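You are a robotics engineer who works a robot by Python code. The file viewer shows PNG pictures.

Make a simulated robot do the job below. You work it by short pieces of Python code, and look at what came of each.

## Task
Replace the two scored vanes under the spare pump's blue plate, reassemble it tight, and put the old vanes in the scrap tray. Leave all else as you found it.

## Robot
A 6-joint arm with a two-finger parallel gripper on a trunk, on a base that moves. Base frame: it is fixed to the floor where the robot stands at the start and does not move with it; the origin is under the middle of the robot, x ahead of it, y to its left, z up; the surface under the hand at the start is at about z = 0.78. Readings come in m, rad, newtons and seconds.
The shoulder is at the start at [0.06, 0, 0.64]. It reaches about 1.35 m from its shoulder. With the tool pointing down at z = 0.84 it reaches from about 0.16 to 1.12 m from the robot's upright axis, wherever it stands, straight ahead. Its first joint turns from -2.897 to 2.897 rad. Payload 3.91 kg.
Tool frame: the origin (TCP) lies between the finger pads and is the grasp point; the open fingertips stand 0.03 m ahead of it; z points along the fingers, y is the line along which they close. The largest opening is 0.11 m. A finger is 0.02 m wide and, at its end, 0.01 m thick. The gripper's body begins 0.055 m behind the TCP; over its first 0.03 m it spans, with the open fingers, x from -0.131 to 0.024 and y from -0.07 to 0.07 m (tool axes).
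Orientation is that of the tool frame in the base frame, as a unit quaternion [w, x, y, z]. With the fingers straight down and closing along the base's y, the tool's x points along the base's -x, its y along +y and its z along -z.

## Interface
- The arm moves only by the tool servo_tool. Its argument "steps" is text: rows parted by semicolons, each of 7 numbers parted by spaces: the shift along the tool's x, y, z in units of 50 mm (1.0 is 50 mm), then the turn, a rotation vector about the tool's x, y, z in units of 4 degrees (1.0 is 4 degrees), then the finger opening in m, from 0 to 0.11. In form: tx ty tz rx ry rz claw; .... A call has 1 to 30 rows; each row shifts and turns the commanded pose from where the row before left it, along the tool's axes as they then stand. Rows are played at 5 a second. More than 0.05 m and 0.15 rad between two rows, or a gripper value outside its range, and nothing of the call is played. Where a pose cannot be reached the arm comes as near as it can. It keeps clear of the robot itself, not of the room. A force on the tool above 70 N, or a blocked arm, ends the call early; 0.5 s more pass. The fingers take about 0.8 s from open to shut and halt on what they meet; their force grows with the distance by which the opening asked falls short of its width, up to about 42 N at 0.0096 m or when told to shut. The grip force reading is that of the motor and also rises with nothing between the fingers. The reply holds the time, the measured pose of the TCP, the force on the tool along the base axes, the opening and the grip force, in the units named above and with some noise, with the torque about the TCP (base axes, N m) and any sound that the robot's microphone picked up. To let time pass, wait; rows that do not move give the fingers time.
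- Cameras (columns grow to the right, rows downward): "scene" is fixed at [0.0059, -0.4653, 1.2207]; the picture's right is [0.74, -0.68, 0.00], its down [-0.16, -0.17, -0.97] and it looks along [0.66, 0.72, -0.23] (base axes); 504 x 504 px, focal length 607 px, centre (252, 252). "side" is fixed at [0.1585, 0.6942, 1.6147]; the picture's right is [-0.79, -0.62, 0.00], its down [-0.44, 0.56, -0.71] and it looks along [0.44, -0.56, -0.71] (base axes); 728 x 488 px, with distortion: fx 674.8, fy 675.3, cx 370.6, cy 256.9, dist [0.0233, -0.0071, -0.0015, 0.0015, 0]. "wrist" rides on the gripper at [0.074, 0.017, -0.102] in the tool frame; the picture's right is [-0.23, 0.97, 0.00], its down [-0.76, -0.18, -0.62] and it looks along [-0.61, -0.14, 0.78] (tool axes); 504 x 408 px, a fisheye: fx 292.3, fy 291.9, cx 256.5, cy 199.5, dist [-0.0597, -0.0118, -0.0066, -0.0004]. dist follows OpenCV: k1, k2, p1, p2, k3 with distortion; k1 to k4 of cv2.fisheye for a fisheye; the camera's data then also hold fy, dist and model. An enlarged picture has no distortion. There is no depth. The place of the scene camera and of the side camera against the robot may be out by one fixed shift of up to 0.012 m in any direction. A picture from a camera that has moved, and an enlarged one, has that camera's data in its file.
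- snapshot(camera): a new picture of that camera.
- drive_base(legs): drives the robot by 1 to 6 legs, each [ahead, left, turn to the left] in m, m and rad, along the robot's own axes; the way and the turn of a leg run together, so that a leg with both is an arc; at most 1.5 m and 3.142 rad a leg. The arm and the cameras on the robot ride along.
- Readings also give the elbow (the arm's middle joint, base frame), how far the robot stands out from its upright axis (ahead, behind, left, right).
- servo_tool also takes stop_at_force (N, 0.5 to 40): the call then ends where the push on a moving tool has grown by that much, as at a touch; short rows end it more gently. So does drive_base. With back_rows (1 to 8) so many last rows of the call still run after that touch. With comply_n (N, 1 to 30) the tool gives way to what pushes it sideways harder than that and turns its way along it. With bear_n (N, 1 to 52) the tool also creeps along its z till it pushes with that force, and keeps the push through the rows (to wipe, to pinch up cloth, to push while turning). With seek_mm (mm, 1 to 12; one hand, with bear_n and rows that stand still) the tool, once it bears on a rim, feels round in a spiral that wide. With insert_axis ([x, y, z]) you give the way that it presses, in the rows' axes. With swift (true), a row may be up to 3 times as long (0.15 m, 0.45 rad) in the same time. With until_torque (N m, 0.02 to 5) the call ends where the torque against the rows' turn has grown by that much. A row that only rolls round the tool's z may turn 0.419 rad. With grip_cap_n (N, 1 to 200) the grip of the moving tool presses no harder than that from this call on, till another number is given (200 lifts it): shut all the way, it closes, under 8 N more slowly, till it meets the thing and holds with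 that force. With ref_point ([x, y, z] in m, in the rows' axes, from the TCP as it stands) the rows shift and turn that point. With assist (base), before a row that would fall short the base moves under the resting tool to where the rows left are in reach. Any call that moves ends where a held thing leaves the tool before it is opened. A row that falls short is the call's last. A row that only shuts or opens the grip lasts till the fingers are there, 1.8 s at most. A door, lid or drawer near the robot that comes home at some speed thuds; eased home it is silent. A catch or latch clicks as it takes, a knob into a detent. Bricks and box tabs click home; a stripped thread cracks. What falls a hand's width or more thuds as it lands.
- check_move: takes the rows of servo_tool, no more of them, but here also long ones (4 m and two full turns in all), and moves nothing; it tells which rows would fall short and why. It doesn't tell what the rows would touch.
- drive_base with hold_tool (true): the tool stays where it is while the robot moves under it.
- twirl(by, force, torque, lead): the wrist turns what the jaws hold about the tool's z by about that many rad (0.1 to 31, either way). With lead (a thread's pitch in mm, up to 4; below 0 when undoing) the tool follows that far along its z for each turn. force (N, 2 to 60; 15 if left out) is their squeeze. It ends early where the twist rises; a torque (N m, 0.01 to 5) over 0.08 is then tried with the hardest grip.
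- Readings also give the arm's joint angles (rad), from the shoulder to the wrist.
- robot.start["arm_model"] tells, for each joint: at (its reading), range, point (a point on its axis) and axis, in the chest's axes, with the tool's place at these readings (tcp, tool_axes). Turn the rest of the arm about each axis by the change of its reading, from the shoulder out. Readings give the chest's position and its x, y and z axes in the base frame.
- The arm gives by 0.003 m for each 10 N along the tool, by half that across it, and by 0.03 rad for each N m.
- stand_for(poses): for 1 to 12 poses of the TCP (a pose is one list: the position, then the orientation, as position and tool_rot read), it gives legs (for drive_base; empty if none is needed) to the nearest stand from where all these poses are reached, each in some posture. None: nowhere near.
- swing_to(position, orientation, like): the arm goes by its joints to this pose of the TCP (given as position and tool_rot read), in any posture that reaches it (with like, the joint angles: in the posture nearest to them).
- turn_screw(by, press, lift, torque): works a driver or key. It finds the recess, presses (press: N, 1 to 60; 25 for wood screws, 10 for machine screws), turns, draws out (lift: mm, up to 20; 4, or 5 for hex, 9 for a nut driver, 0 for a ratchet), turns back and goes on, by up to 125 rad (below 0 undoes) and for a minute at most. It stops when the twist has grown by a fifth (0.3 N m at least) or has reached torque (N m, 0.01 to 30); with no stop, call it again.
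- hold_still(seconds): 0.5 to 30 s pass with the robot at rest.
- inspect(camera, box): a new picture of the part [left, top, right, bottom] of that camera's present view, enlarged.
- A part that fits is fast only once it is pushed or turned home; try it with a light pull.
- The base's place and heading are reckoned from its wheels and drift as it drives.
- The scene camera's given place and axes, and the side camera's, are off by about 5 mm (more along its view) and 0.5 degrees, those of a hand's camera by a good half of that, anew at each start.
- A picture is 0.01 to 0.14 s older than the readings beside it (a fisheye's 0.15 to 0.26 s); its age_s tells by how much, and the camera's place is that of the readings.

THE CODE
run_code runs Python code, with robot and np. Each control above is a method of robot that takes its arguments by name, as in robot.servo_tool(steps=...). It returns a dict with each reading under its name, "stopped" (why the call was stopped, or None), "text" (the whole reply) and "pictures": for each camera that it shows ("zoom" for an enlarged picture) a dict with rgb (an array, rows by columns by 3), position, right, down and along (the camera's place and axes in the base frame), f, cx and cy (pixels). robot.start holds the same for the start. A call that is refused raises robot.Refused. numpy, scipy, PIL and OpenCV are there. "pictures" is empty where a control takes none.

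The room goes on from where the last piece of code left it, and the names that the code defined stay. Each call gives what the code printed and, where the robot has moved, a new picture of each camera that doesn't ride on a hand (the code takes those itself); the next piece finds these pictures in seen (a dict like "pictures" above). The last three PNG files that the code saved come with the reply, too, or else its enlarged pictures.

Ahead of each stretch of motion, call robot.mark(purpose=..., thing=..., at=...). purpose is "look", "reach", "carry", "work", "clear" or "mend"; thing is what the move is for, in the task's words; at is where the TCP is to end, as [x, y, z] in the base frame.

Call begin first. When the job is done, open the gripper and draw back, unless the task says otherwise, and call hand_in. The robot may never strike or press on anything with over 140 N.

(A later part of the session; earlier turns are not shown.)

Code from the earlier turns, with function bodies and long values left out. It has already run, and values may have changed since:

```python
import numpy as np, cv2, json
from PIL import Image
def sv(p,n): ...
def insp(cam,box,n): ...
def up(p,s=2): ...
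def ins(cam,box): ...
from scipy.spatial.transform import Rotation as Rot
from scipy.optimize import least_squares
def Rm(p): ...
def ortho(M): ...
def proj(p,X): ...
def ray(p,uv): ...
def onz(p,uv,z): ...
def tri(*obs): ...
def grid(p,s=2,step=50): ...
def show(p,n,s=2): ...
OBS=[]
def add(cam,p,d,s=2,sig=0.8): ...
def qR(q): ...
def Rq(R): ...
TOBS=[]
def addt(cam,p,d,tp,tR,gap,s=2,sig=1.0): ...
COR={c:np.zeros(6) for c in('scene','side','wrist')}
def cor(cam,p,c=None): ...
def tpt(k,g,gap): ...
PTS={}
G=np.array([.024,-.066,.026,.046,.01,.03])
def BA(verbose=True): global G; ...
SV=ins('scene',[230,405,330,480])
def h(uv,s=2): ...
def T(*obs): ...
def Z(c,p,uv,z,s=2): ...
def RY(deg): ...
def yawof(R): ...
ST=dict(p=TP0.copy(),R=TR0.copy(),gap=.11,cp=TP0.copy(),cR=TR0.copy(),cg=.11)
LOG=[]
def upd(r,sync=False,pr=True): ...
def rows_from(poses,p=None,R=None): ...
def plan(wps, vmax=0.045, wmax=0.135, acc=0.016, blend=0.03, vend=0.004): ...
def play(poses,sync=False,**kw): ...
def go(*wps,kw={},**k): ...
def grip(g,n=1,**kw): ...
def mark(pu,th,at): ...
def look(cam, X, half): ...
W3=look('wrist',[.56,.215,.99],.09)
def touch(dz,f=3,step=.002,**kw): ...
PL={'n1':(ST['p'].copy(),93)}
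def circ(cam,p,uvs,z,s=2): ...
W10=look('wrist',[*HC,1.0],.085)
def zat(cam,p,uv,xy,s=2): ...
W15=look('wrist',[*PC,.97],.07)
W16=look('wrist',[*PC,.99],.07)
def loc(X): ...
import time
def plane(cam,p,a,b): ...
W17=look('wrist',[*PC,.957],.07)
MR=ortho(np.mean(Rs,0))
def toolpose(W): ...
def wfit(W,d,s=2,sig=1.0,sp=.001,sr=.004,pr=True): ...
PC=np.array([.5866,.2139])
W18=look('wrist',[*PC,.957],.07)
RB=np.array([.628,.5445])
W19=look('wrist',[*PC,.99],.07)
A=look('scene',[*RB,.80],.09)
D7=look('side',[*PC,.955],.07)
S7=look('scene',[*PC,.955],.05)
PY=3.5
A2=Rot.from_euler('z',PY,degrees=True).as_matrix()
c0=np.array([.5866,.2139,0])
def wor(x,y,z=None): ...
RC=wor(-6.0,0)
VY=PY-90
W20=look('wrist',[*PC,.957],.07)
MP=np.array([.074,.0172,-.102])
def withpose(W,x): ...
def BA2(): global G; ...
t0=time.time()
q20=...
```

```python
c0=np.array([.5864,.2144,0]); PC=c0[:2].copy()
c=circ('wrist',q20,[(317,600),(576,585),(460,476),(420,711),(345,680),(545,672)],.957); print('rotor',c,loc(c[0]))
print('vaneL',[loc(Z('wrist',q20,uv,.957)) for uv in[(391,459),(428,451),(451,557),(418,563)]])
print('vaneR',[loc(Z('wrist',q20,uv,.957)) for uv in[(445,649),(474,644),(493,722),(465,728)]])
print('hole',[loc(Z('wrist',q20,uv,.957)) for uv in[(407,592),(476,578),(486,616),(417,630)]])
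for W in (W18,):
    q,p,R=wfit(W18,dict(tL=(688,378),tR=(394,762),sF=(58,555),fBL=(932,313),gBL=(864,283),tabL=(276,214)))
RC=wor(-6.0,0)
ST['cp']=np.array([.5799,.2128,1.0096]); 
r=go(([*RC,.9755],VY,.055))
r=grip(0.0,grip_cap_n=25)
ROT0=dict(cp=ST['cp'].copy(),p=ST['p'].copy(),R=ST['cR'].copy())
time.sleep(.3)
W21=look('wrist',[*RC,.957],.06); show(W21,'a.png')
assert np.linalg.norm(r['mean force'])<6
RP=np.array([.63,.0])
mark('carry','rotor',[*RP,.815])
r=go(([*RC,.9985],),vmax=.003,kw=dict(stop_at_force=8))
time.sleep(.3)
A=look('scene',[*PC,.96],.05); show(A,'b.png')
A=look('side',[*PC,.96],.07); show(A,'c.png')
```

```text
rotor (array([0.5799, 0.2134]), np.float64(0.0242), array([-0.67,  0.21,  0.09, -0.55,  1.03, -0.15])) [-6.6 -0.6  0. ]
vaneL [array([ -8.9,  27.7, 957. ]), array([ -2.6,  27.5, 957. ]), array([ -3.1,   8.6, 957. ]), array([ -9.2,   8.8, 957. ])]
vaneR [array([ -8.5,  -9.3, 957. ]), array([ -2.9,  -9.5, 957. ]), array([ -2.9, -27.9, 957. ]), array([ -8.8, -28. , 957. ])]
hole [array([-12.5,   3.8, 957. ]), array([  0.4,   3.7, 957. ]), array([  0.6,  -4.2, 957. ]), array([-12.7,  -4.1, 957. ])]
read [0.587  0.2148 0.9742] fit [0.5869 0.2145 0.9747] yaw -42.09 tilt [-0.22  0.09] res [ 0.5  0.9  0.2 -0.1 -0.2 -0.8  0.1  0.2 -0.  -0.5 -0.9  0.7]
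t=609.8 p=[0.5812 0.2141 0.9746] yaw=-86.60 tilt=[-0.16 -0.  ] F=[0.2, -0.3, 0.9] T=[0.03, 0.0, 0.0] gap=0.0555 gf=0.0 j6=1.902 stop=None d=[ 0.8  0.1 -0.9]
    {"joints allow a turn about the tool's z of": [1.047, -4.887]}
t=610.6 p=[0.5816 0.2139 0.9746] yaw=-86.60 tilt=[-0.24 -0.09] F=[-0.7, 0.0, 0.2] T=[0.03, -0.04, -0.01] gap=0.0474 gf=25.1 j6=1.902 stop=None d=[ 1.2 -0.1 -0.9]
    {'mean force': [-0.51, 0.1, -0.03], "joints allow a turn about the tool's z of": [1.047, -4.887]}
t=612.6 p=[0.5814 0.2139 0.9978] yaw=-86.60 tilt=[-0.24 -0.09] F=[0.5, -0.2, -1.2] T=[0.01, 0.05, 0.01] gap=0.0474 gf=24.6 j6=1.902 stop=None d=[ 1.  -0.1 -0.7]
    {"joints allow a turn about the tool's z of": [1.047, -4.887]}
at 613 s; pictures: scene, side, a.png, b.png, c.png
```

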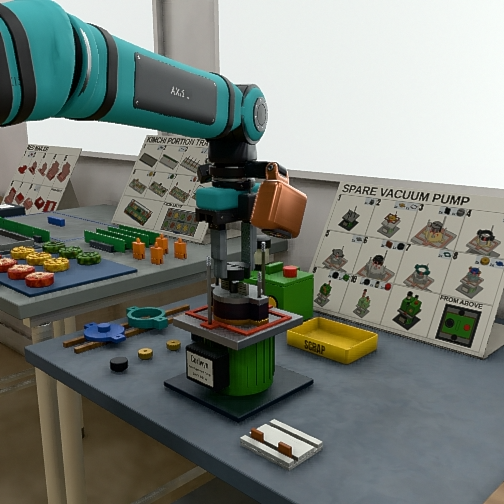

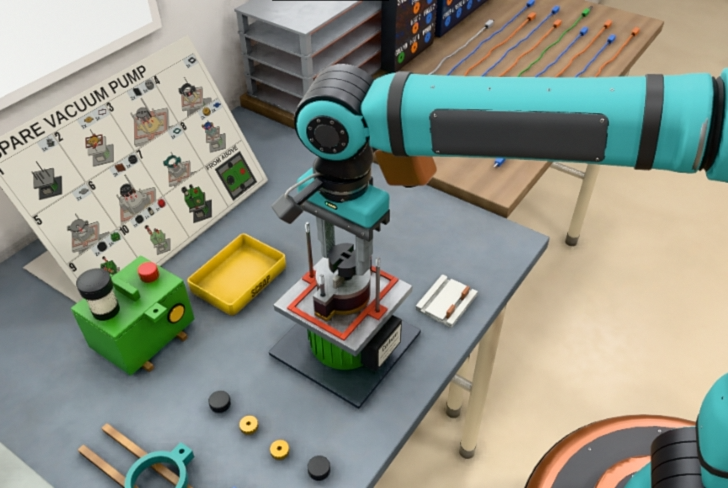

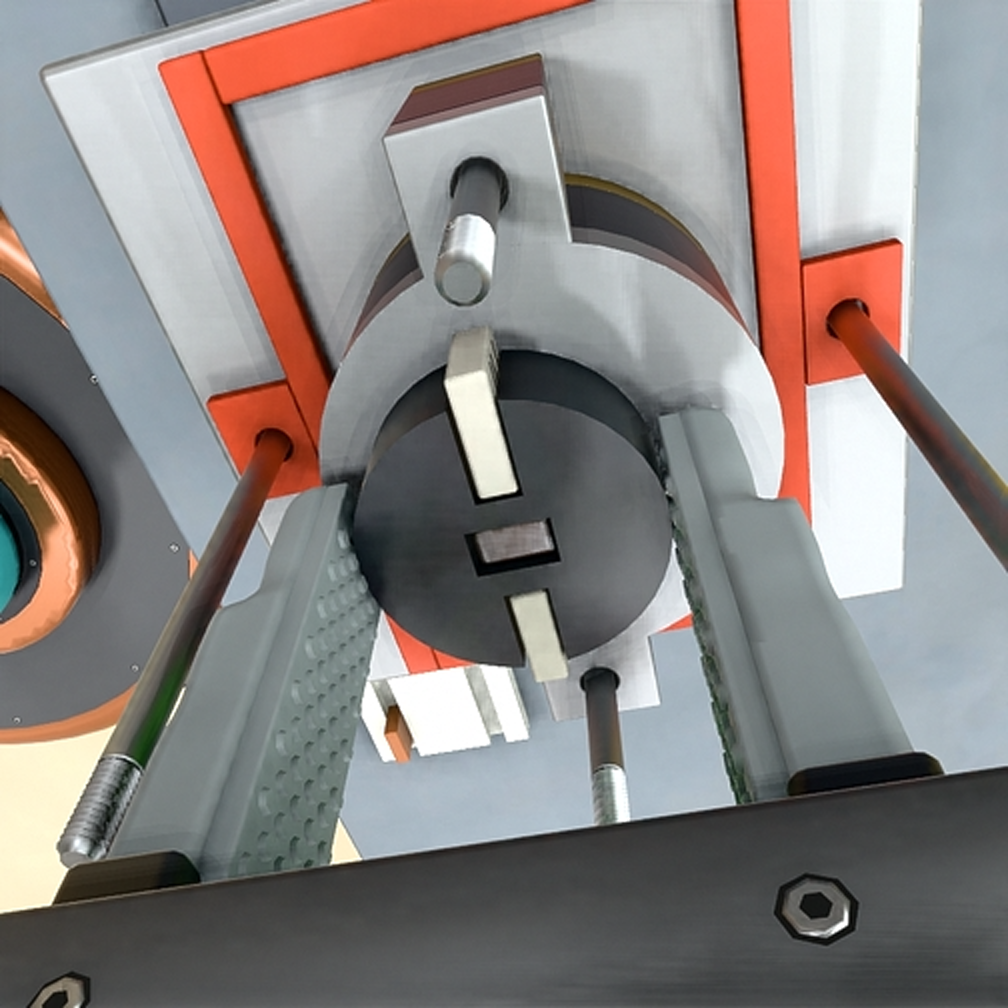

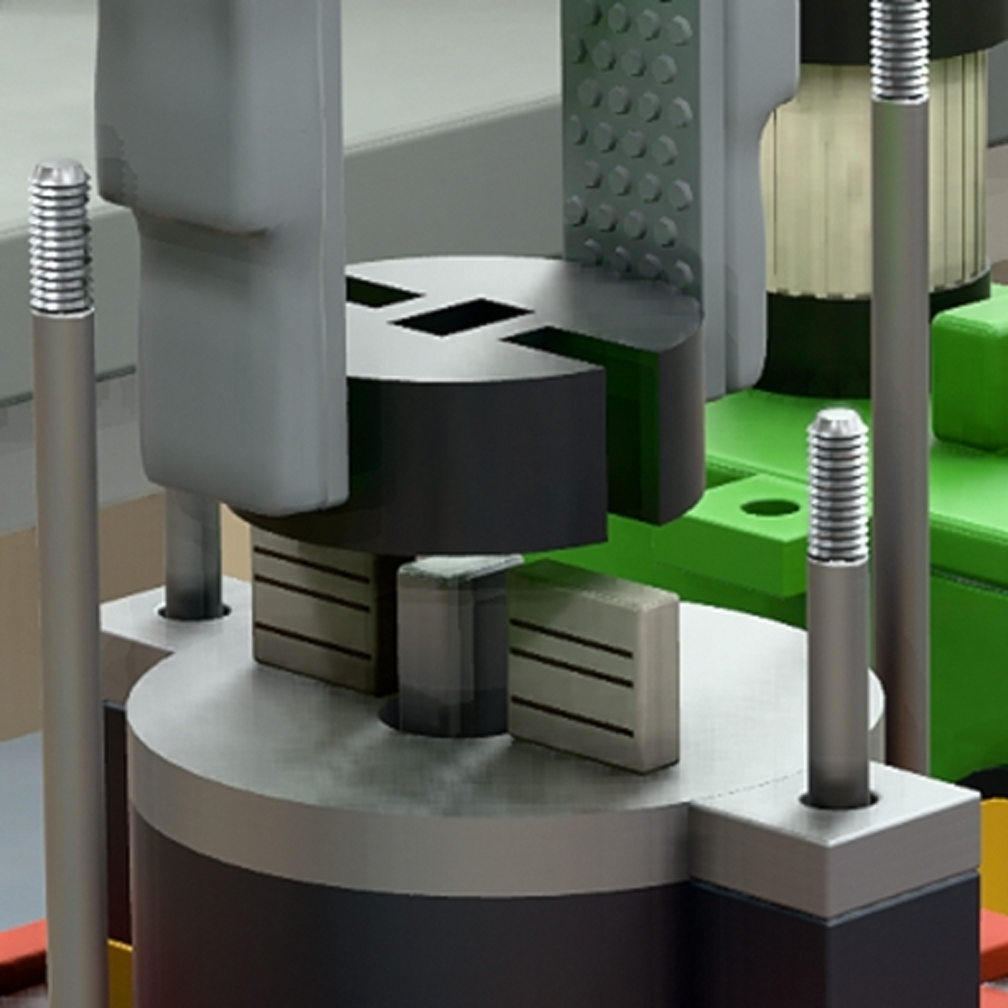

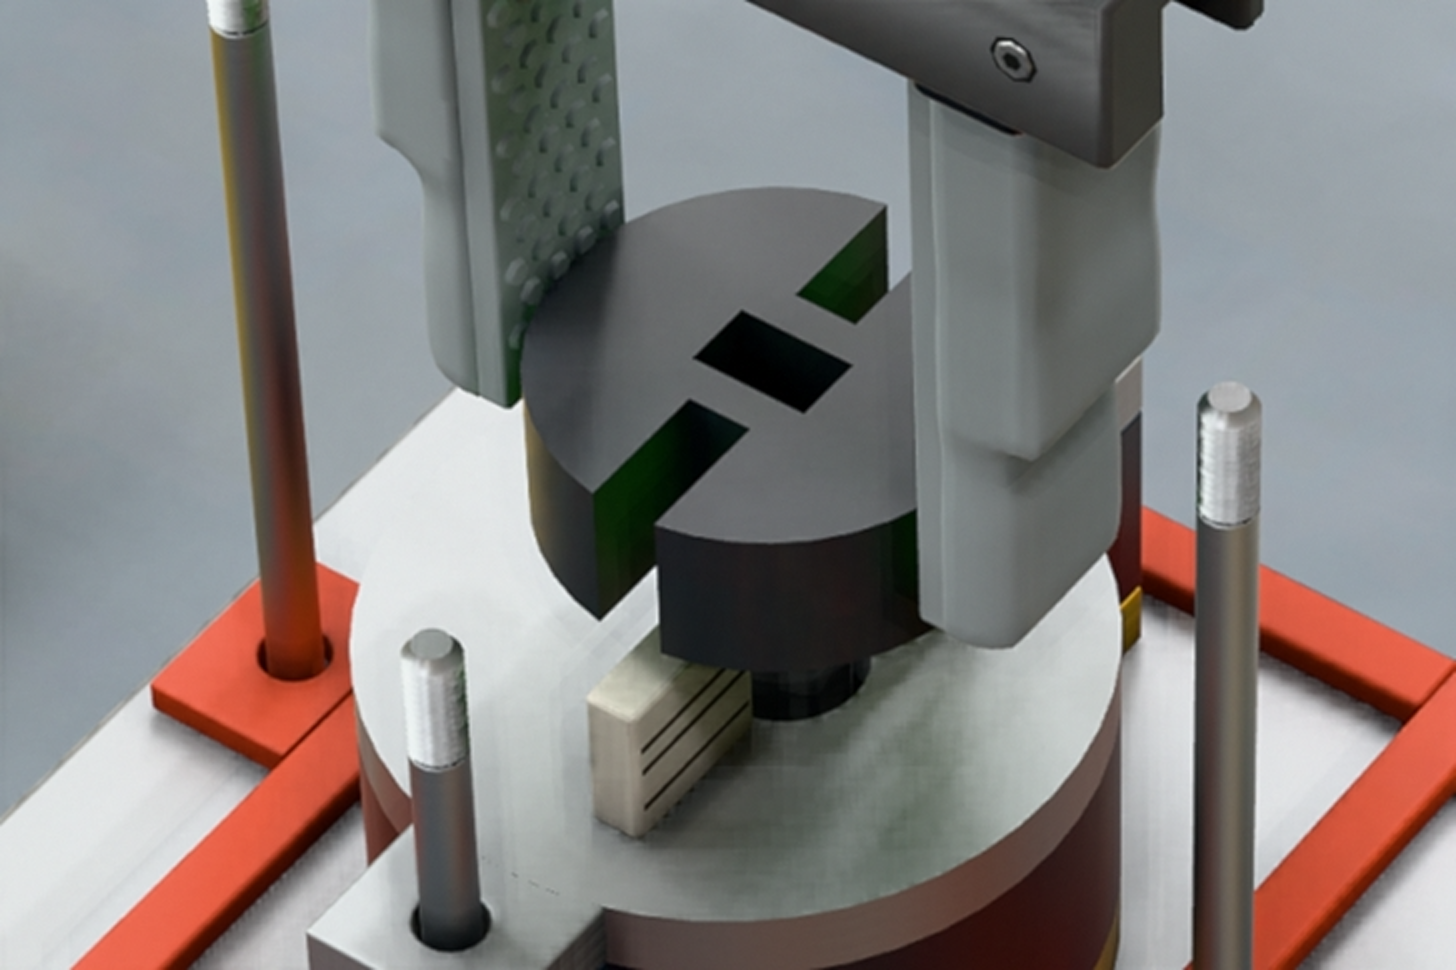

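```python
r=go(([*RC,1.055],VY),([.62,.04,1.04],VY),([*RP,.92],VY),([*RP,.823],VY),blend=.03,vmax=.04)
r=touch(-.016)
PL['rotor']=(ST['p'].copy(),VY)
assert r['stopped']
D8=look('side',[*PC,.955],.07); show(D8,'b.png')
mark('clear','rotor',[*RP,.86])
r=grip(.058)
VR=wor(-6.0,-18.6); VL=wor(-6.0,18.4)
mark('reach','right scored vane',[*VR,.977])
r=go(([*RP,.93],VY),([.615,.05,1.05],VY,.035),([*VR,1.06],VY,.02),([*VR,1.005],VY,.018),blend=.03)
time.sleep(.5)
W22=look('wrist',[*PC,.957],.07); show(W22,'a.png')
```

```text
t=616.3 p=[0.6294 0.0007 0.8231] yaw=-86.60 tilt=[-0.24 -0.09] F=[-0.6, -0.6, -2.9] T=[-0.03, 0.0, -0.01] gap=0.0474 gf=24.6 j6=1.513 stop=None d=[-0.6  0.7  0.1]
    {"joints allow a turn about the tool's z of": [1.396, -4.538]}
t=618.1 p=[ 0.6279 -0.0007  0.8142] yaw=-86.60 tilt=[-0.24 -0.09] F=[0.1, -0.3, -1.7] T=[0.0, -0.03, -0.01] gap=0.0474 gf=24.7 j6=1.511 stop=stopped in row 7: the force on the tool changed by as much as was asked; the commanded pose now lies on the row's line, as far along as the tool got d=[0. 0. 0.]
    {"joints allow a turn about the tool's z of": [1.396, -4.538], 'stopped in row 7': "the force on the tool changed by as much as was asked; the commanded pose now lies on the row's line, as far along as the tool got"}
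t=618.7 p=[ 0.629  -0.0007  0.8154] yaw=-86.60 tilt=[-0.32 -0.01] F=[-0.1, 0.2, 0.7] T=[0.02, -0.02, 0.0] gap=0.0585 gf=0.1 j6=1.51 stop=None d=[1.1 0.  1.2]
    {'mean force': [-0.24, 0.22, -1.04], "joints allow a turn about the tool's z of": [1.396, -4.538]}
t=622.2 p=[0.5828 0.1955 1.0065] yaw=-86.35 tilt=[ 0.01 -0.16] F=[-0.3, 0.5, -0.1] T=[0.01, 0.01, 0.0] gap=0.0185 gf=0.1 j6=1.868 stop=None d=[1.3 0.  1.5]
    {"joints allow a turn about the tool's z of": [1.047, -4.887]}
at 622 s; pictures: scene, side, b.png, a.png
```

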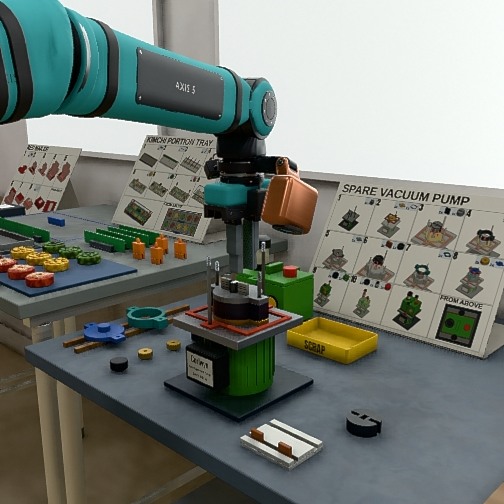

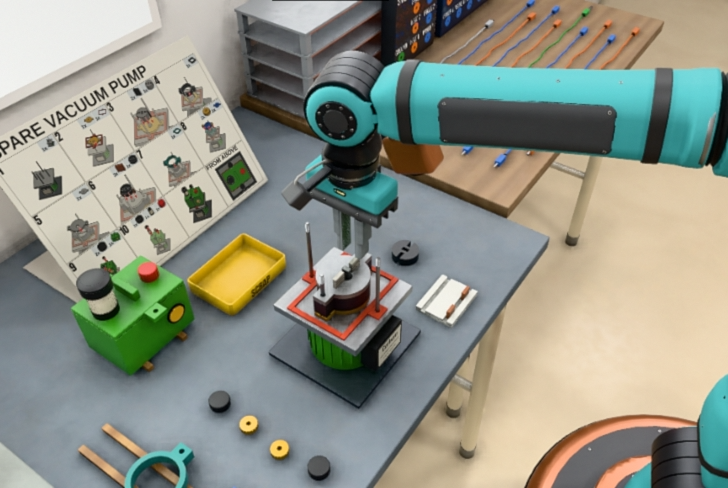

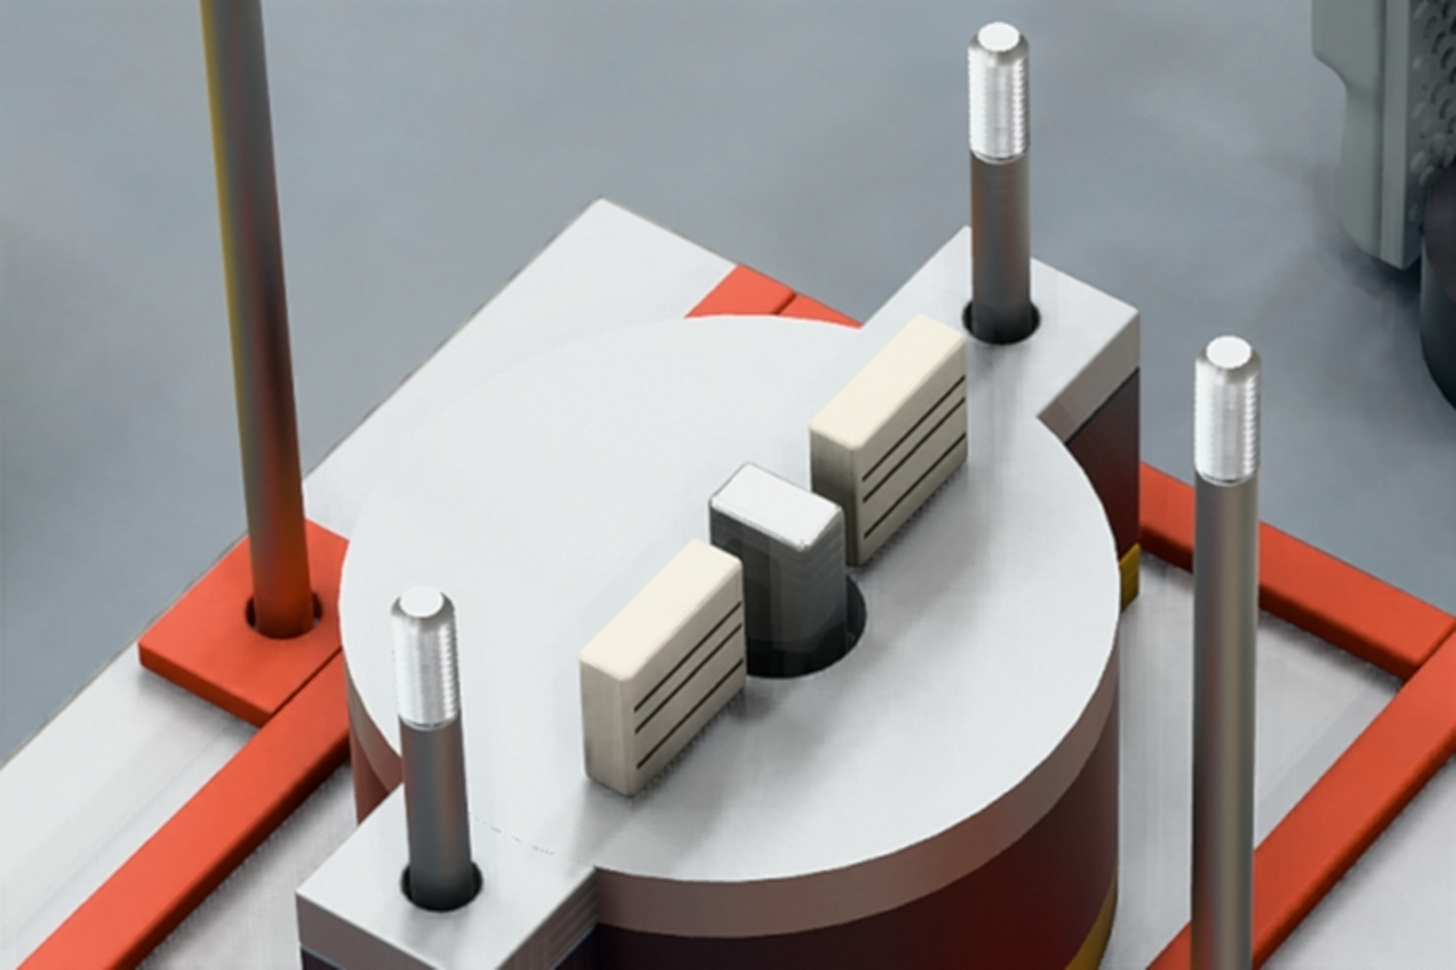

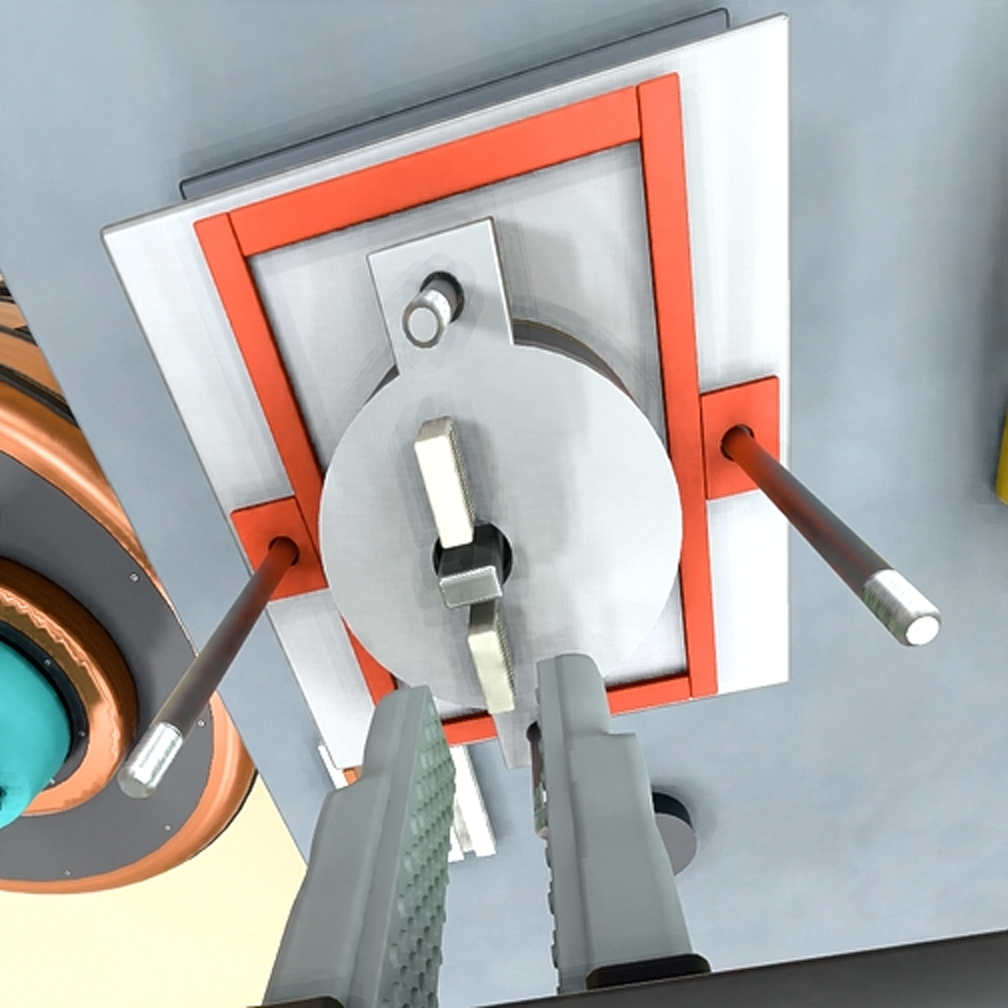

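```python
q22,p22,R22=wfit(W22,dict(tL=(423,324),sB=(923,629),sF=(135,783),fFL=(101,232),fBL=(788,15),fBR=(789,682),gFL=(194,224),gBL=(678,74)))
print('vR',[loc(Z('wrist',q22,uv,.957)) for uv in[(468,637),(497,632),(515,709),(488,714)]])
print('vL',[loc(Z('wrist',q22,uv,.957)) for uv in[(414,442),(448,435),(473,540),(442,547)]])
print('side',[loc(Z('side',D8,uv,.957)) for uv in[(919,313),(967,335),(855,449),(808,427),(696,538),(743,561),(626,681),(578,657)]])
print('shaft',T(('wrist',q22,(472,590),2),('side',D8,(776,505),2)),loc(T(('wrist',q22,(472,590),2),('side',D8,(776,505),2))[0]))
def setpos(pf,w=.7):  # the hand's true place: mostly the picture fit, a little of the reading
    ST['cp']=w*np.array(pf)+(1-w)*ST['p']
setpos(p22)
r=go(([*VR,.977],VY,.016))
r=grip(0.0,grip_cap_n=15)
TR1=np.array([.826,.185])
mark('carry','right scored vane to the scrap tray',[*TR1,.82])
r=go(([*VR,1.065],VY),([.72,.19,1.065],VY),([*TR1,.96],VY),([*TR1,.83],VY),blend=.03)
r=touch(-.018,f=2)
time.sleep(.3)
A=look('wrist',[*TR1,.79],.08); show(A,'a.png',1)
```

```text
read [0.5822 0.1963 1.0057] fit [0.5825 0.1966 1.0067] yaw -86.46 tilt [-0.12  0.03] res [-0.2 -0.   0.2 -0.3  0.   0.9 -0.2 -1.1 -0.1  0.4 -0.1 -0.1  0.4  0.2  0.  -0.2]
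vR [array([ -8.9,  -9.4, 957. ]), array([ -2.9,  -9.7, 957. ]), array([ -3.2, -27.8, 957. ]), array([ -9.2, -27.7, 957. ])]
vL [array([ -8.8,  27.8, 957. ]), array([ -2.8,  27.6, 957. ]), array([ -3. ,   9.2, 957. ]), array([ -9. ,   9.3, 957. ])]
side [array([ -3.1, -27.6, 957. ]), array([ -8.7, -27.8, 957. ]), array([ -8.7,  -9. , 957. ]), array([ -3.3,  -8.9, 957. ]), array([ -3.2,   9.1, 957. ]), array([ -8.7,   9. , 957. ]), array([ -8.8,  27.8, 957. ]), array([ -3.2,  27.9, 957. ])]
shaft (array([0.5807, 0.2135, 0.955 ]), [0.3, 0.3]) [ -5.8  -0.6 955. ]
t=623.3 p=[0.5813 0.1951 0.9775] yaw=-86.35 tilt=[ 0.01 -0.16] F=[0.2, -0.6, 0.3] T=[0.0, -0.01, 0.01] gap=0.0159 gf=0.1 j6=1.866 stop=None d=[-0.2 -0.4  0.5]
    {"joints allow a turn about the tool's z of": [1.047, -4.887]}
t=624.3 p=[0.5817 0.1947 0.9779] yaw=-86.35 tilt=[0.24 0.25] F=[0.0, -0.4, -0.2] T=[-0.03, -0.01, 0.05] gap=0.0051 gf=41.9 j6=1.864 stop=None d=[ 0.2 -0.8  0.9]
    {'mean force': [-0.21, -0.06, 0.02], "joints allow a turn about the tool's z of": [1.047, -4.887]}
t=627.8 p=[0.8245 0.1846 0.8309] yaw=-86.35 tilt=[0.16 0.17] F=[-0.4, 0.3, -0.9] T=[-0.01, 0.02, 0.05] gap=0.0053 gf=18.3 j6=1.744 stop=None d=[-1.5 -0.4  0.9]
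    {"joints allow a turn about the tool's z of": [1.222, -4.712]}
t=629.8 p=[0.8269 0.1837 0.8203] yaw=-86.35 tilt=[0.08 0.08] F=[-0.4, 0.1, 2.3] T=[-0.01, 0.04, 0.0] gap=0.0053 gf=18.2 j6=1.742 stop=stopped in row 8: the force on the tool changed by as much as was asked; the commanded pose now lies on the row's line, as far along as the tool got d=[0. 0. 0.]
    {"joints allow a turn about the tool's z of": [1.222, -4.712], 'stopped in row 8': "the force on the tool changed by as much as was asked; the commanded pose now lies on the row's line, as far along as the tool got"}
at 630 s; pictures: scene, side, a.png
```

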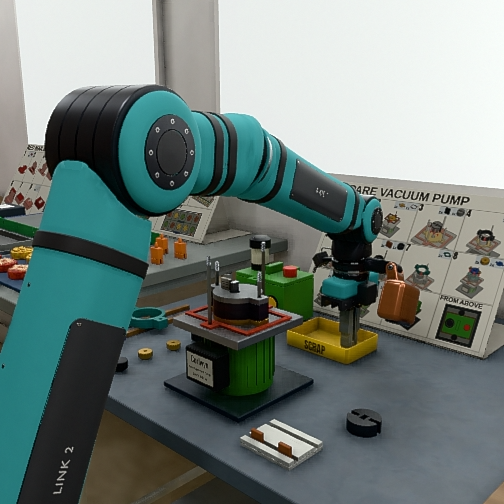

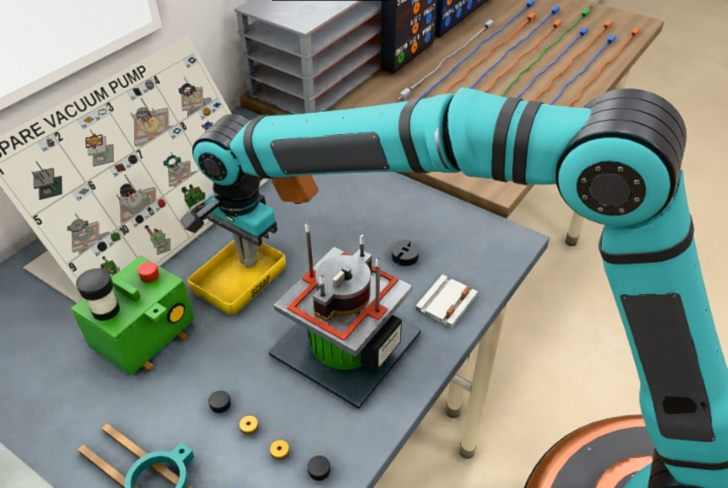

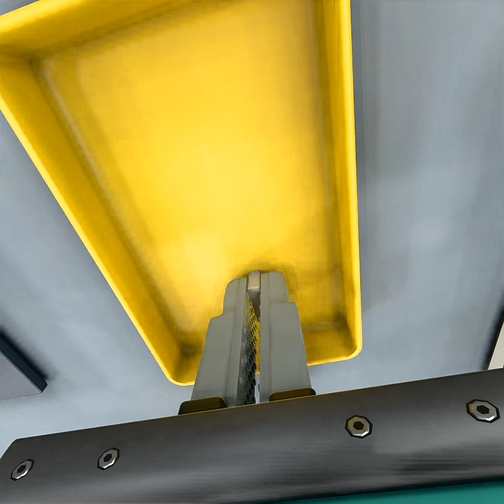

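```python
mark('clear','right scored vane',[*TR1,.86])
r=grip(.018)
ST['cp']=(ST['cp']+ST['p'])/2
mark('reach','left scored vane',[*VL,.977])
r=go(([*TR1,.96],VY),([.72,.205,1.065],VY),([*VL,1.065],VY),([*VL,.977],VY),blend=.03)
r=grip(0.0,grip_cap_n=15)
assert .003<r['finger_gap']<.007
TR2=np.array([.824,.222])
mark('carry','left scored vane to the scrap tray',[*TR2,.82])
r=go(([*VL,1.065],VY),([.72,.228,1.065],VY),([*TR2,.96],VY),([*TR2,.828],VY),blend=.03)
r=touch(-.016,f=2)
assert r['stopped']
mark('clear','left scored vane',[*TR2,.86])
r=grip(.018)
RPk=PL['rotor'][0].copy(); RPk[:2]=[.6288,-.0003]
mark('reach','rotor',[*RPk[:2],.815])
r=go(([*TR2,.93],VY),([.74,.02,.94],VY,.045),([*RPk[:2],.90],VY,.06),([*RPk[:2],.848],VY,.06),blend=.035)
time.sleep(.5)
W23=look('wrist',[*RPk[:2],.797],.05); show(W23,'a.png')
A=look('side',[.826,.21,.79],.10); show(A,'b.png',1)
```

```text
t=630.4 p=[0.8269 0.1834 0.8191] yaw=-86.35 tilt=[0.08 0.08] F=[-0.7, -0.4, 0.1] T=[-0.01, 0.01, 0.0] gap=0.0181 gf=0.0 j6=1.742 stop=None d=[ 0.  -0.3 -1.2]
    {'mean force': [-0.46, 0.1, 0.47], "joints allow a turn about the tool's z of": [1.222, -4.712]}
t=634.0 p=[0.579  0.2344 0.9776] yaw=-86.84 tilt=[-0.16 -0.  ] F=[0.2, 0.2, 0.0] T=[0.04, -0.03, -0.01] gap=0.0181 gf=0.1 j6=1.941 stop=None d=[-0.3  2.   0.6]
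    {"joints allow a turn about the tool's z of": [1.047, -4.887]}
t=635.8 p=[0.5788 0.2342 0.9778] yaw=-86.84 tilt=[-0.16 -0.  ] F=[-0.4, 0.0, 1.1] T=[0.0, 0.0, 0.01] gap=0.005 gf=16.9 j6=1.939 stop=None d=[-0.5  1.8  0.8]
    {'mean force': [-0.11, -0.12, 0.09], "joints allow a turn about the tool's z of": [1.047, -4.887]}
t=639.3 p=[0.8225 0.222  0.8282] yaw=-86.84 tilt=[-0.16 -0.  ] F=[0.2, 0.4, -0.1] T=[0.01, 0.02, 0.01] gap=0.005 gf=17.2 j6=1.798 stop=None d=[-1.5  0.   0.2]
    {"joints allow a turn about the tool's z of": [1.222, -4.712]}
t=640.9 p=[0.8235 0.2236 0.823 ] yaw=-86.84 tilt=[-0.16 -0.  ] F=[-0.4, 0.2, -0.2] T=[-0.01, -0.02, -0.03] gap=0.005 gf=16.7 j6=1.798 stop=stopped in row 6: the force on the tool changed by as much as was asked; the commanded pose now lies on the row's line, as far along as the tool got d=[0. 0. 0.]
    {"joints allow a turn about the tool's z of": [1.222, -4.712], 'stopped in row 6': "the force on the tool changed by as much as was asked; the commanded pose now lies on the row's line, as far along as the tool got"}
t=641.5 p=[0.8236 0.2236 0.8225] yaw=-86.84 tilt=[-0.24 -0.09] F=[0.4, -0.1, -0.8] T=[-0.01, 0.01, 0.01] gap=0.0181 gf=0.0 j6=1.799 stop=None d=[ 0.1  0.  -0.5]
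    {'mean force': [-0.06, 0.26, 0.26], "joints allow a turn about the tool's z of": [1.222, -4.712]}
t=645.0 p=[ 0.6287 -0.0025  0.8449] yaw=-86.19 tilt=[0.15 0.33] F=[1.2, -0.4, 0.1] T=[0.0, 0.01, 0.01] gap=0.0604 gf=0.1 j6=1.496 stop=None d=[-0.1 -2.2 -3.1]
    {"joints allow a turn about the tool's z of": [1.396, -4.363]}
at 645 s; pictures: scene, side, a.png, b.png
```

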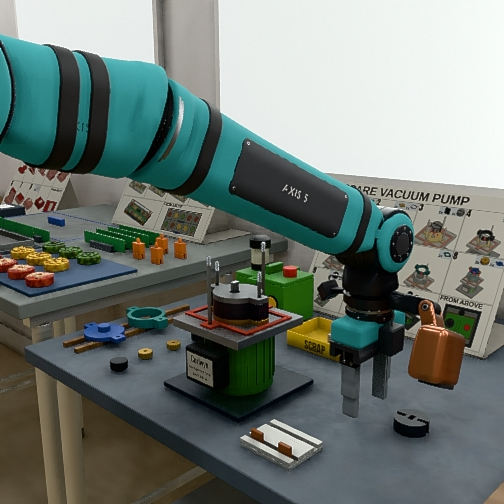

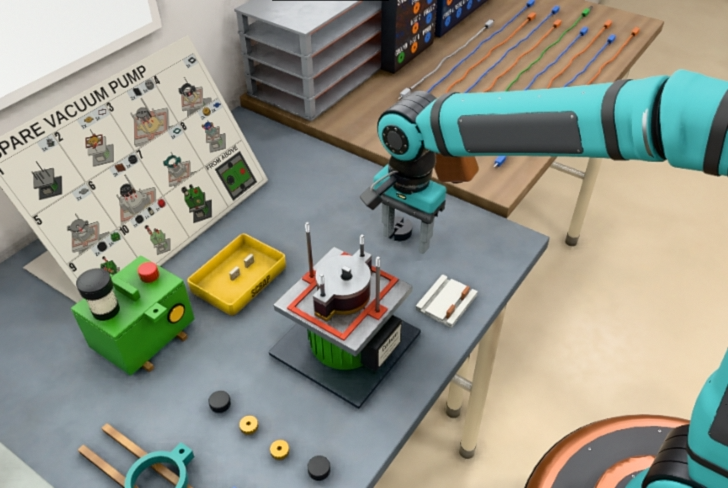

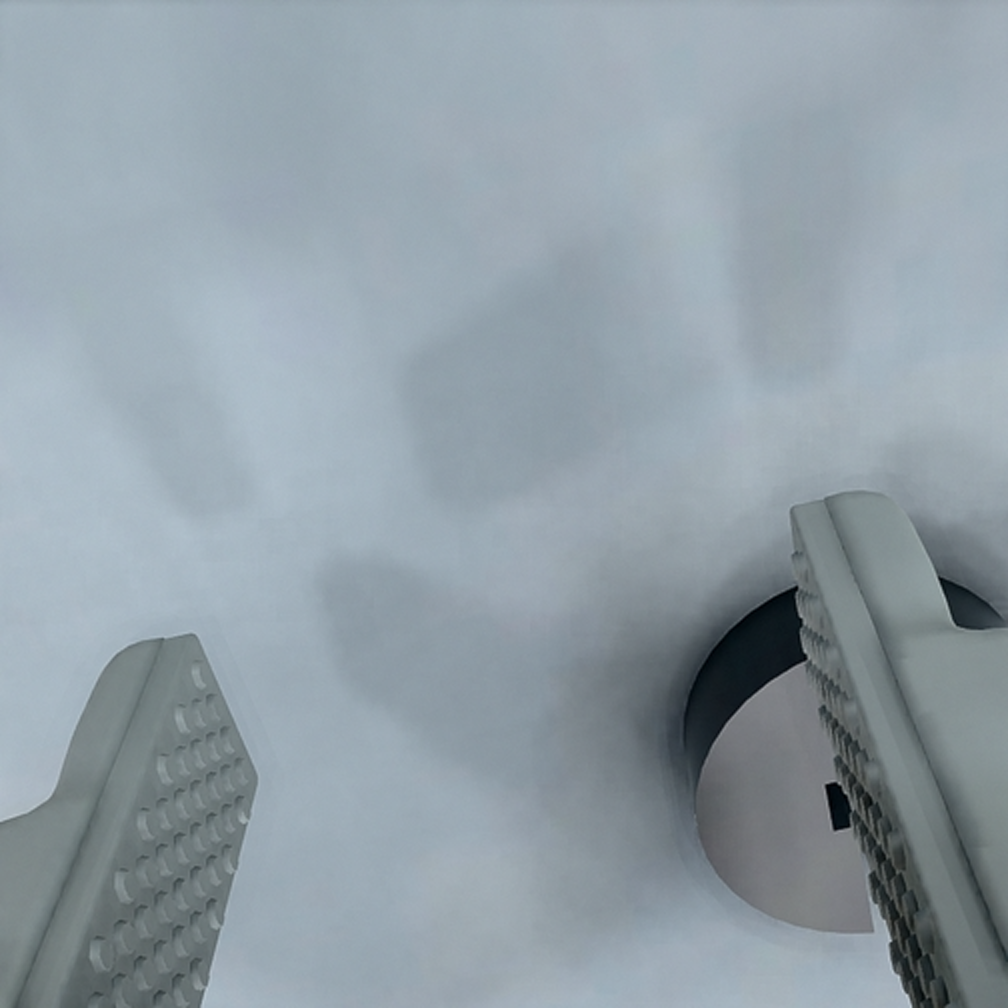

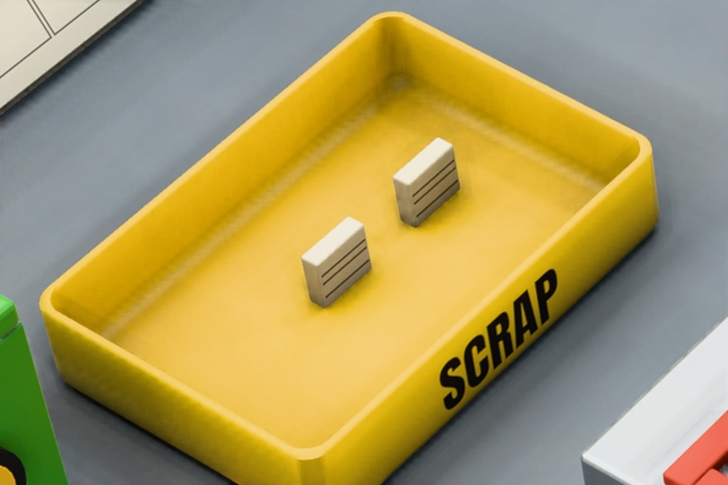

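```python
for l in LOG[-6:]: print(l['time'],l['position'],l['force'],l['robot x, y, heading'],l['elbow'],[k for k in l if 'sound' in k or 'hear' in k])
print(LOG[-1]['text'])
A=ins('scene',[380,395,445,450]); B=ins('side',[375,205,430,255])
time.sleep(1.0)
A1=ins('scene',[380,395,445,450])
Image.fromarray(np.hstack([A['rgb'],A1['rgb']])).save('a.png'); show(B,'b.png',1)
show(robot.snapshot(camera='wrist')['pictures']['wrist'],'c.png')
```

```text
634.0 [0.579, 0.2344, 0.9776] [0.2, 0.2, 0.0] [-0.0015, 0.0014, 0.002] [0.0784, 0.0072, 1.2347] []
635.8 [0.5788, 0.2342, 0.9778] [-0.4, 0.0, 1.1] [-0.0015, 0.0014, 0.002] [0.078, 0.0082, 1.2326] []
639.3 [0.8225, 0.222, 0.8282] [0.2, 0.4, -0.1] [-0.0015, 0.0014, 0.002] [0.3118, 0.0722, 1.1751] []
640.9 [0.8235, 0.2236, 0.823] [-0.4, 0.2, -0.2] [-0.0015, 0.0014, 0.002] [0.3121, 0.0732, 1.1759] []
641.5 [0.8236, 0.2236, 0.8225] [0.4, -0.1, -0.8] [-0.0015, 0.0014, 0.002] [0.3121, 0.0732, 1.1759] []
645.0 [0.6287, -0.0025, 0.8449] [1.2, -0.4, 0.1] [-0.0015, 0.0014, 0.002] [0.1034, -0.0009, 1.2334] []
time: 645.0
position: [0.6287, -0.0025, 0.8449]
tool_rot: [-0.001, 0.683, 0.73, 0.003]
force: [1.2, -0.4, 0.1]
torque: [0.0, 0.01, 0.01]
finger_gap: 0.0604
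finger_force: 0.1
joint angles: [0.005, 0.0, 0.0, 1.99, 0.005, 1.148, 1.496]
elbow: [0.1034, -0.0009, 1.2334]
joints allow a turn about the tool's z of: [1.396, -4.363]
robot x, y, heading: [-0.0015, 0.0014, 0.002]
stands out: [0.686, 0.305, 0.305, 0.305]
chest position: [0.06, 0.0012, 0.6397]
chest axes: [[1.0, 0.0, -0.0029], [0.0, 1.0, 0.0], [0.0029, 0.0, 1.0]]
at 645 s; pictures: a.png, b.png, c.png
```

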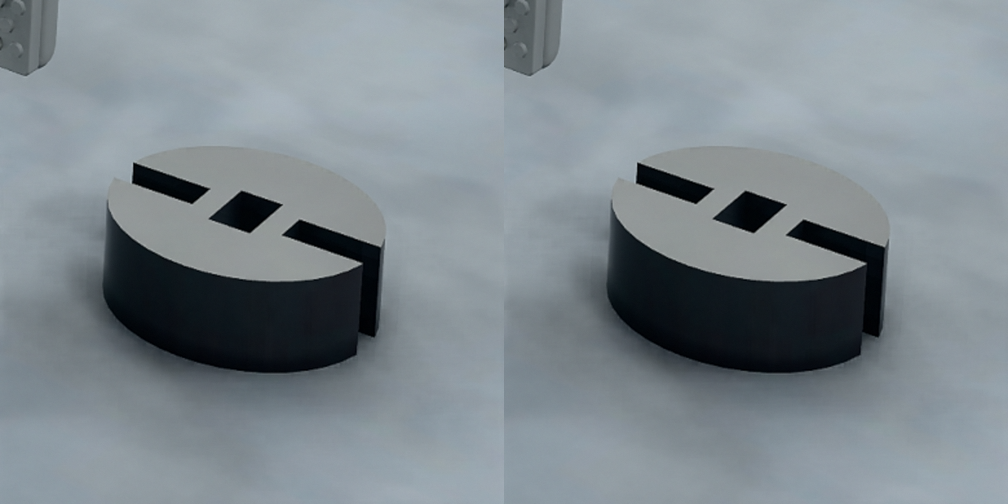

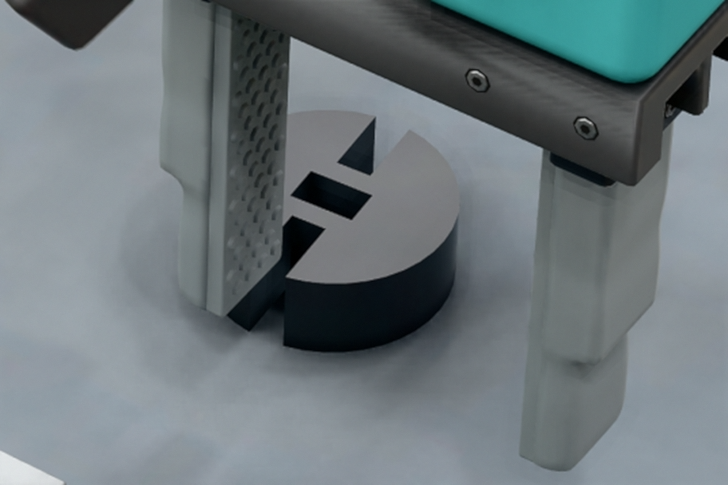

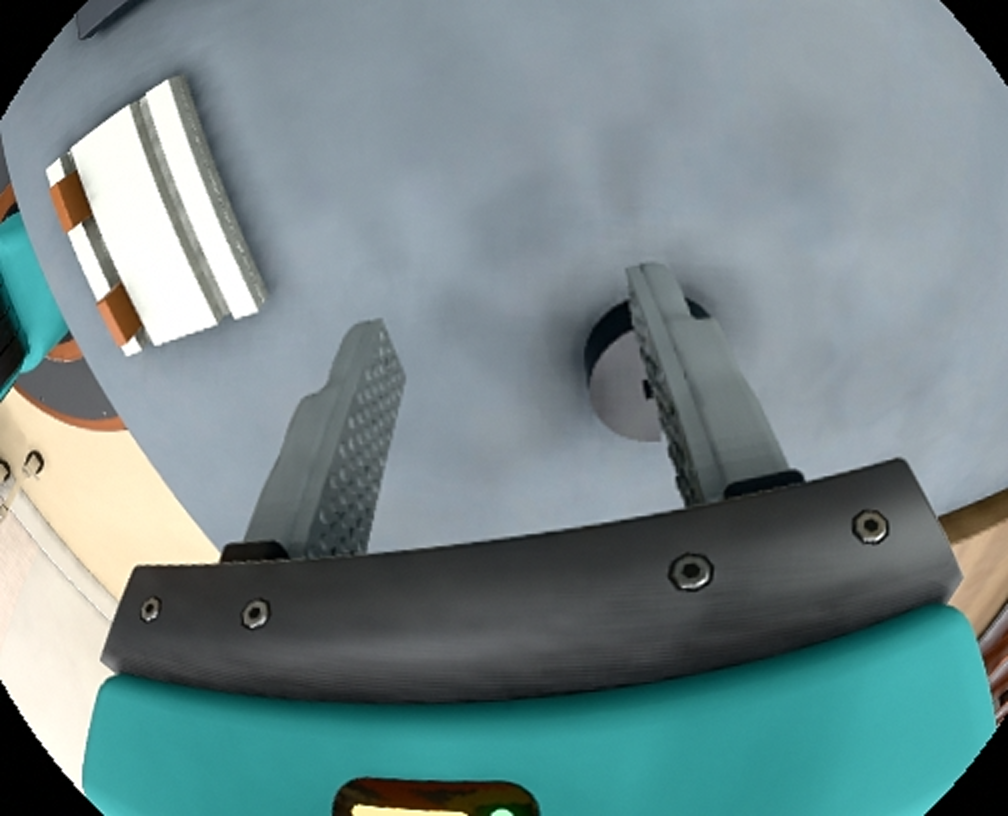

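```python
pairs=[((242,191),(309,171+0)),]
sa=dict(h1=(242,191),h2=(282,203),h3=(250,234),h4=(209,219),Lof=(133,162),Lif=(210,189),Lin=(193,204),Lon=(115,178),Rif=(299,220),Rof=(384,247),Ron=(362,264),Rin=(282,235))
sb=dict(h2=(309,171),h3=(372,195),h4=(353,220),h1=(291,195),Rof=(376,116),Rif=(337,162),Rin=(372,175),Ron=(410,129),Lif=(292,215),Lin=(326,229),Lon=(286,278))
RPT={}
for k in sb:
    X,e=T(('scene',A,sa[k],1),('side',B,sb[k],1)); RPT[k]=X; print(k,X,e)
cen=np.mean([RPT[k] for k in('h1','h2','h3','h4')],0); print(cen)
for a,b in(('Lon','Ron'),('Lin','Rin'),('Lif','Rof')):
    d=RPT[a]-RPT[b]; print(np.degrees(np.arctan2(-d[0],d[1])))
for cam,p,dd in(('scene',A,sa),('side',B,sb)):
    d=Z(cam,p,dd['Lon'],.797,1)-Z(cam,p,dd['Ron'],.797,1); print(cam,np.degrees(np.arctan2(-d[0],d[1])),np.mean([Z(cam,p,dd[k],.797,1) for k in('h1','h2','h3','h4')],0))
print('wrist',circ('wrist',W23,[(696,805),(735,712),(800,664),(735,897),(800,927),(873,932)],.797))
SV2=ins('scene',[230,405,330,480]); DV2=ins('side',[405,265,490,335])
Image.fromarray(np.hstack([SV['rgb'],SV2['rgb']])).save('a.png')
now=ins('side',[260,195,430,410]); im=now['rgb'].copy()
for k in('sF','sB','tL','tR','fFL','fFR','fBL','fBR'):
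    u=proj(cor('side',now),PTS[k])[0]; cv2.circle(im,(int(round(u[0])),int(round(u[1]))),2,(255,0,255),-1)
Image.fromarray(im).save('b.png')
```

```text
h2 [ 0.6825 -0.0466  0.7973] [0.7, 0.7]
h3 [ 0.6694 -0.0487  0.797 ] [0.6, 0.6]
h4 [ 0.6682 -0.041   0.7972] [0.8, 0.8]
h1 [ 0.6812 -0.0393  0.7972] [0.6, 0.6]
Rof [ 0.6821 -0.0672  0.7971] [0.9, 0.9]
Rif [ 0.6798 -0.0519  0.7971] [0.6, 0.6]
Rin [ 0.6726 -0.053   0.7973] [0.7, 0.7]
Ron [ 0.6745 -0.0678  0.7972] [0.6, 0.6]
Lif [ 0.6777 -0.0349  0.7972] [0.6, 0.6]
Lin [ 0.6707 -0.036   0.7971] [0.8, 0.8]
Lon [ 0.6687 -0.0209  0.7969] [0.8, 0.8]
[ 0.6753 -0.0439  0.7972]
7.01146280443386
6.269806105181325
7.676398941267288
scene 7.128325330924868 [ 0.6768 -0.0435  0.797 ]
side 7.357449437238746 [ 0.6747 -0.0434  0.797 ]
wrist (array([ 0.6706, -0.0419]), np.float64(0.0236), array([-0.23,  0.06,  0.03,  0.23, -0.05, -0.05]))
at 645 s; pictures: a.png, b.png
```

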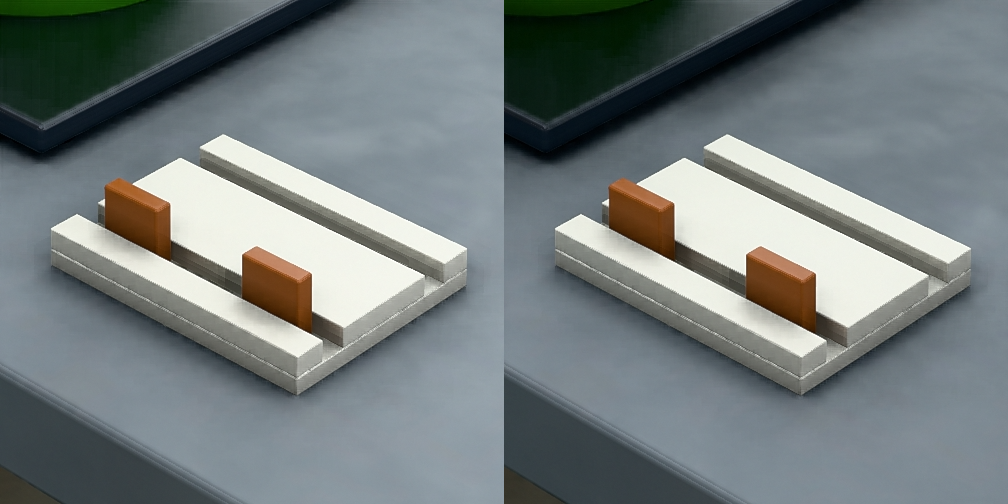

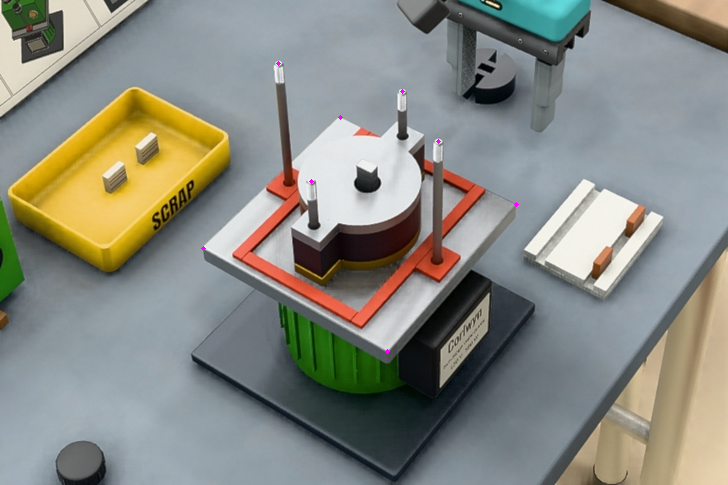

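```python
ST['cp']=ST['p'].copy(); ST['cR']=ortho(ST['R']+toolpose(W23)[1]+ST['cR'])
mark('mend','rotor, found shifted on the bench',[.672,-.0425,.815])
r=go(([.672,-.0425,.842],-82.9,.062))
time.sleep(.5)
W24=look('wrist',[.672,-.0425,.797],.045); show(W24,'a.png')
```

```text
t=646.5 p=[ 0.6717 -0.0431  0.8426] yaw=-82.94 tilt=[-0.09  0.08] F=[0.7, -0.6, -0.4] T=[0.04, 0.0, 0.0] gap=0.0617 gf=0.0 j6=1.377 stop=None d=[-0.3 -0.6  0.6]
    {"joints allow a turn about the tool's z of": [1.571, -4.363]}
at 647 s; pictures: scene, side, a.png
```

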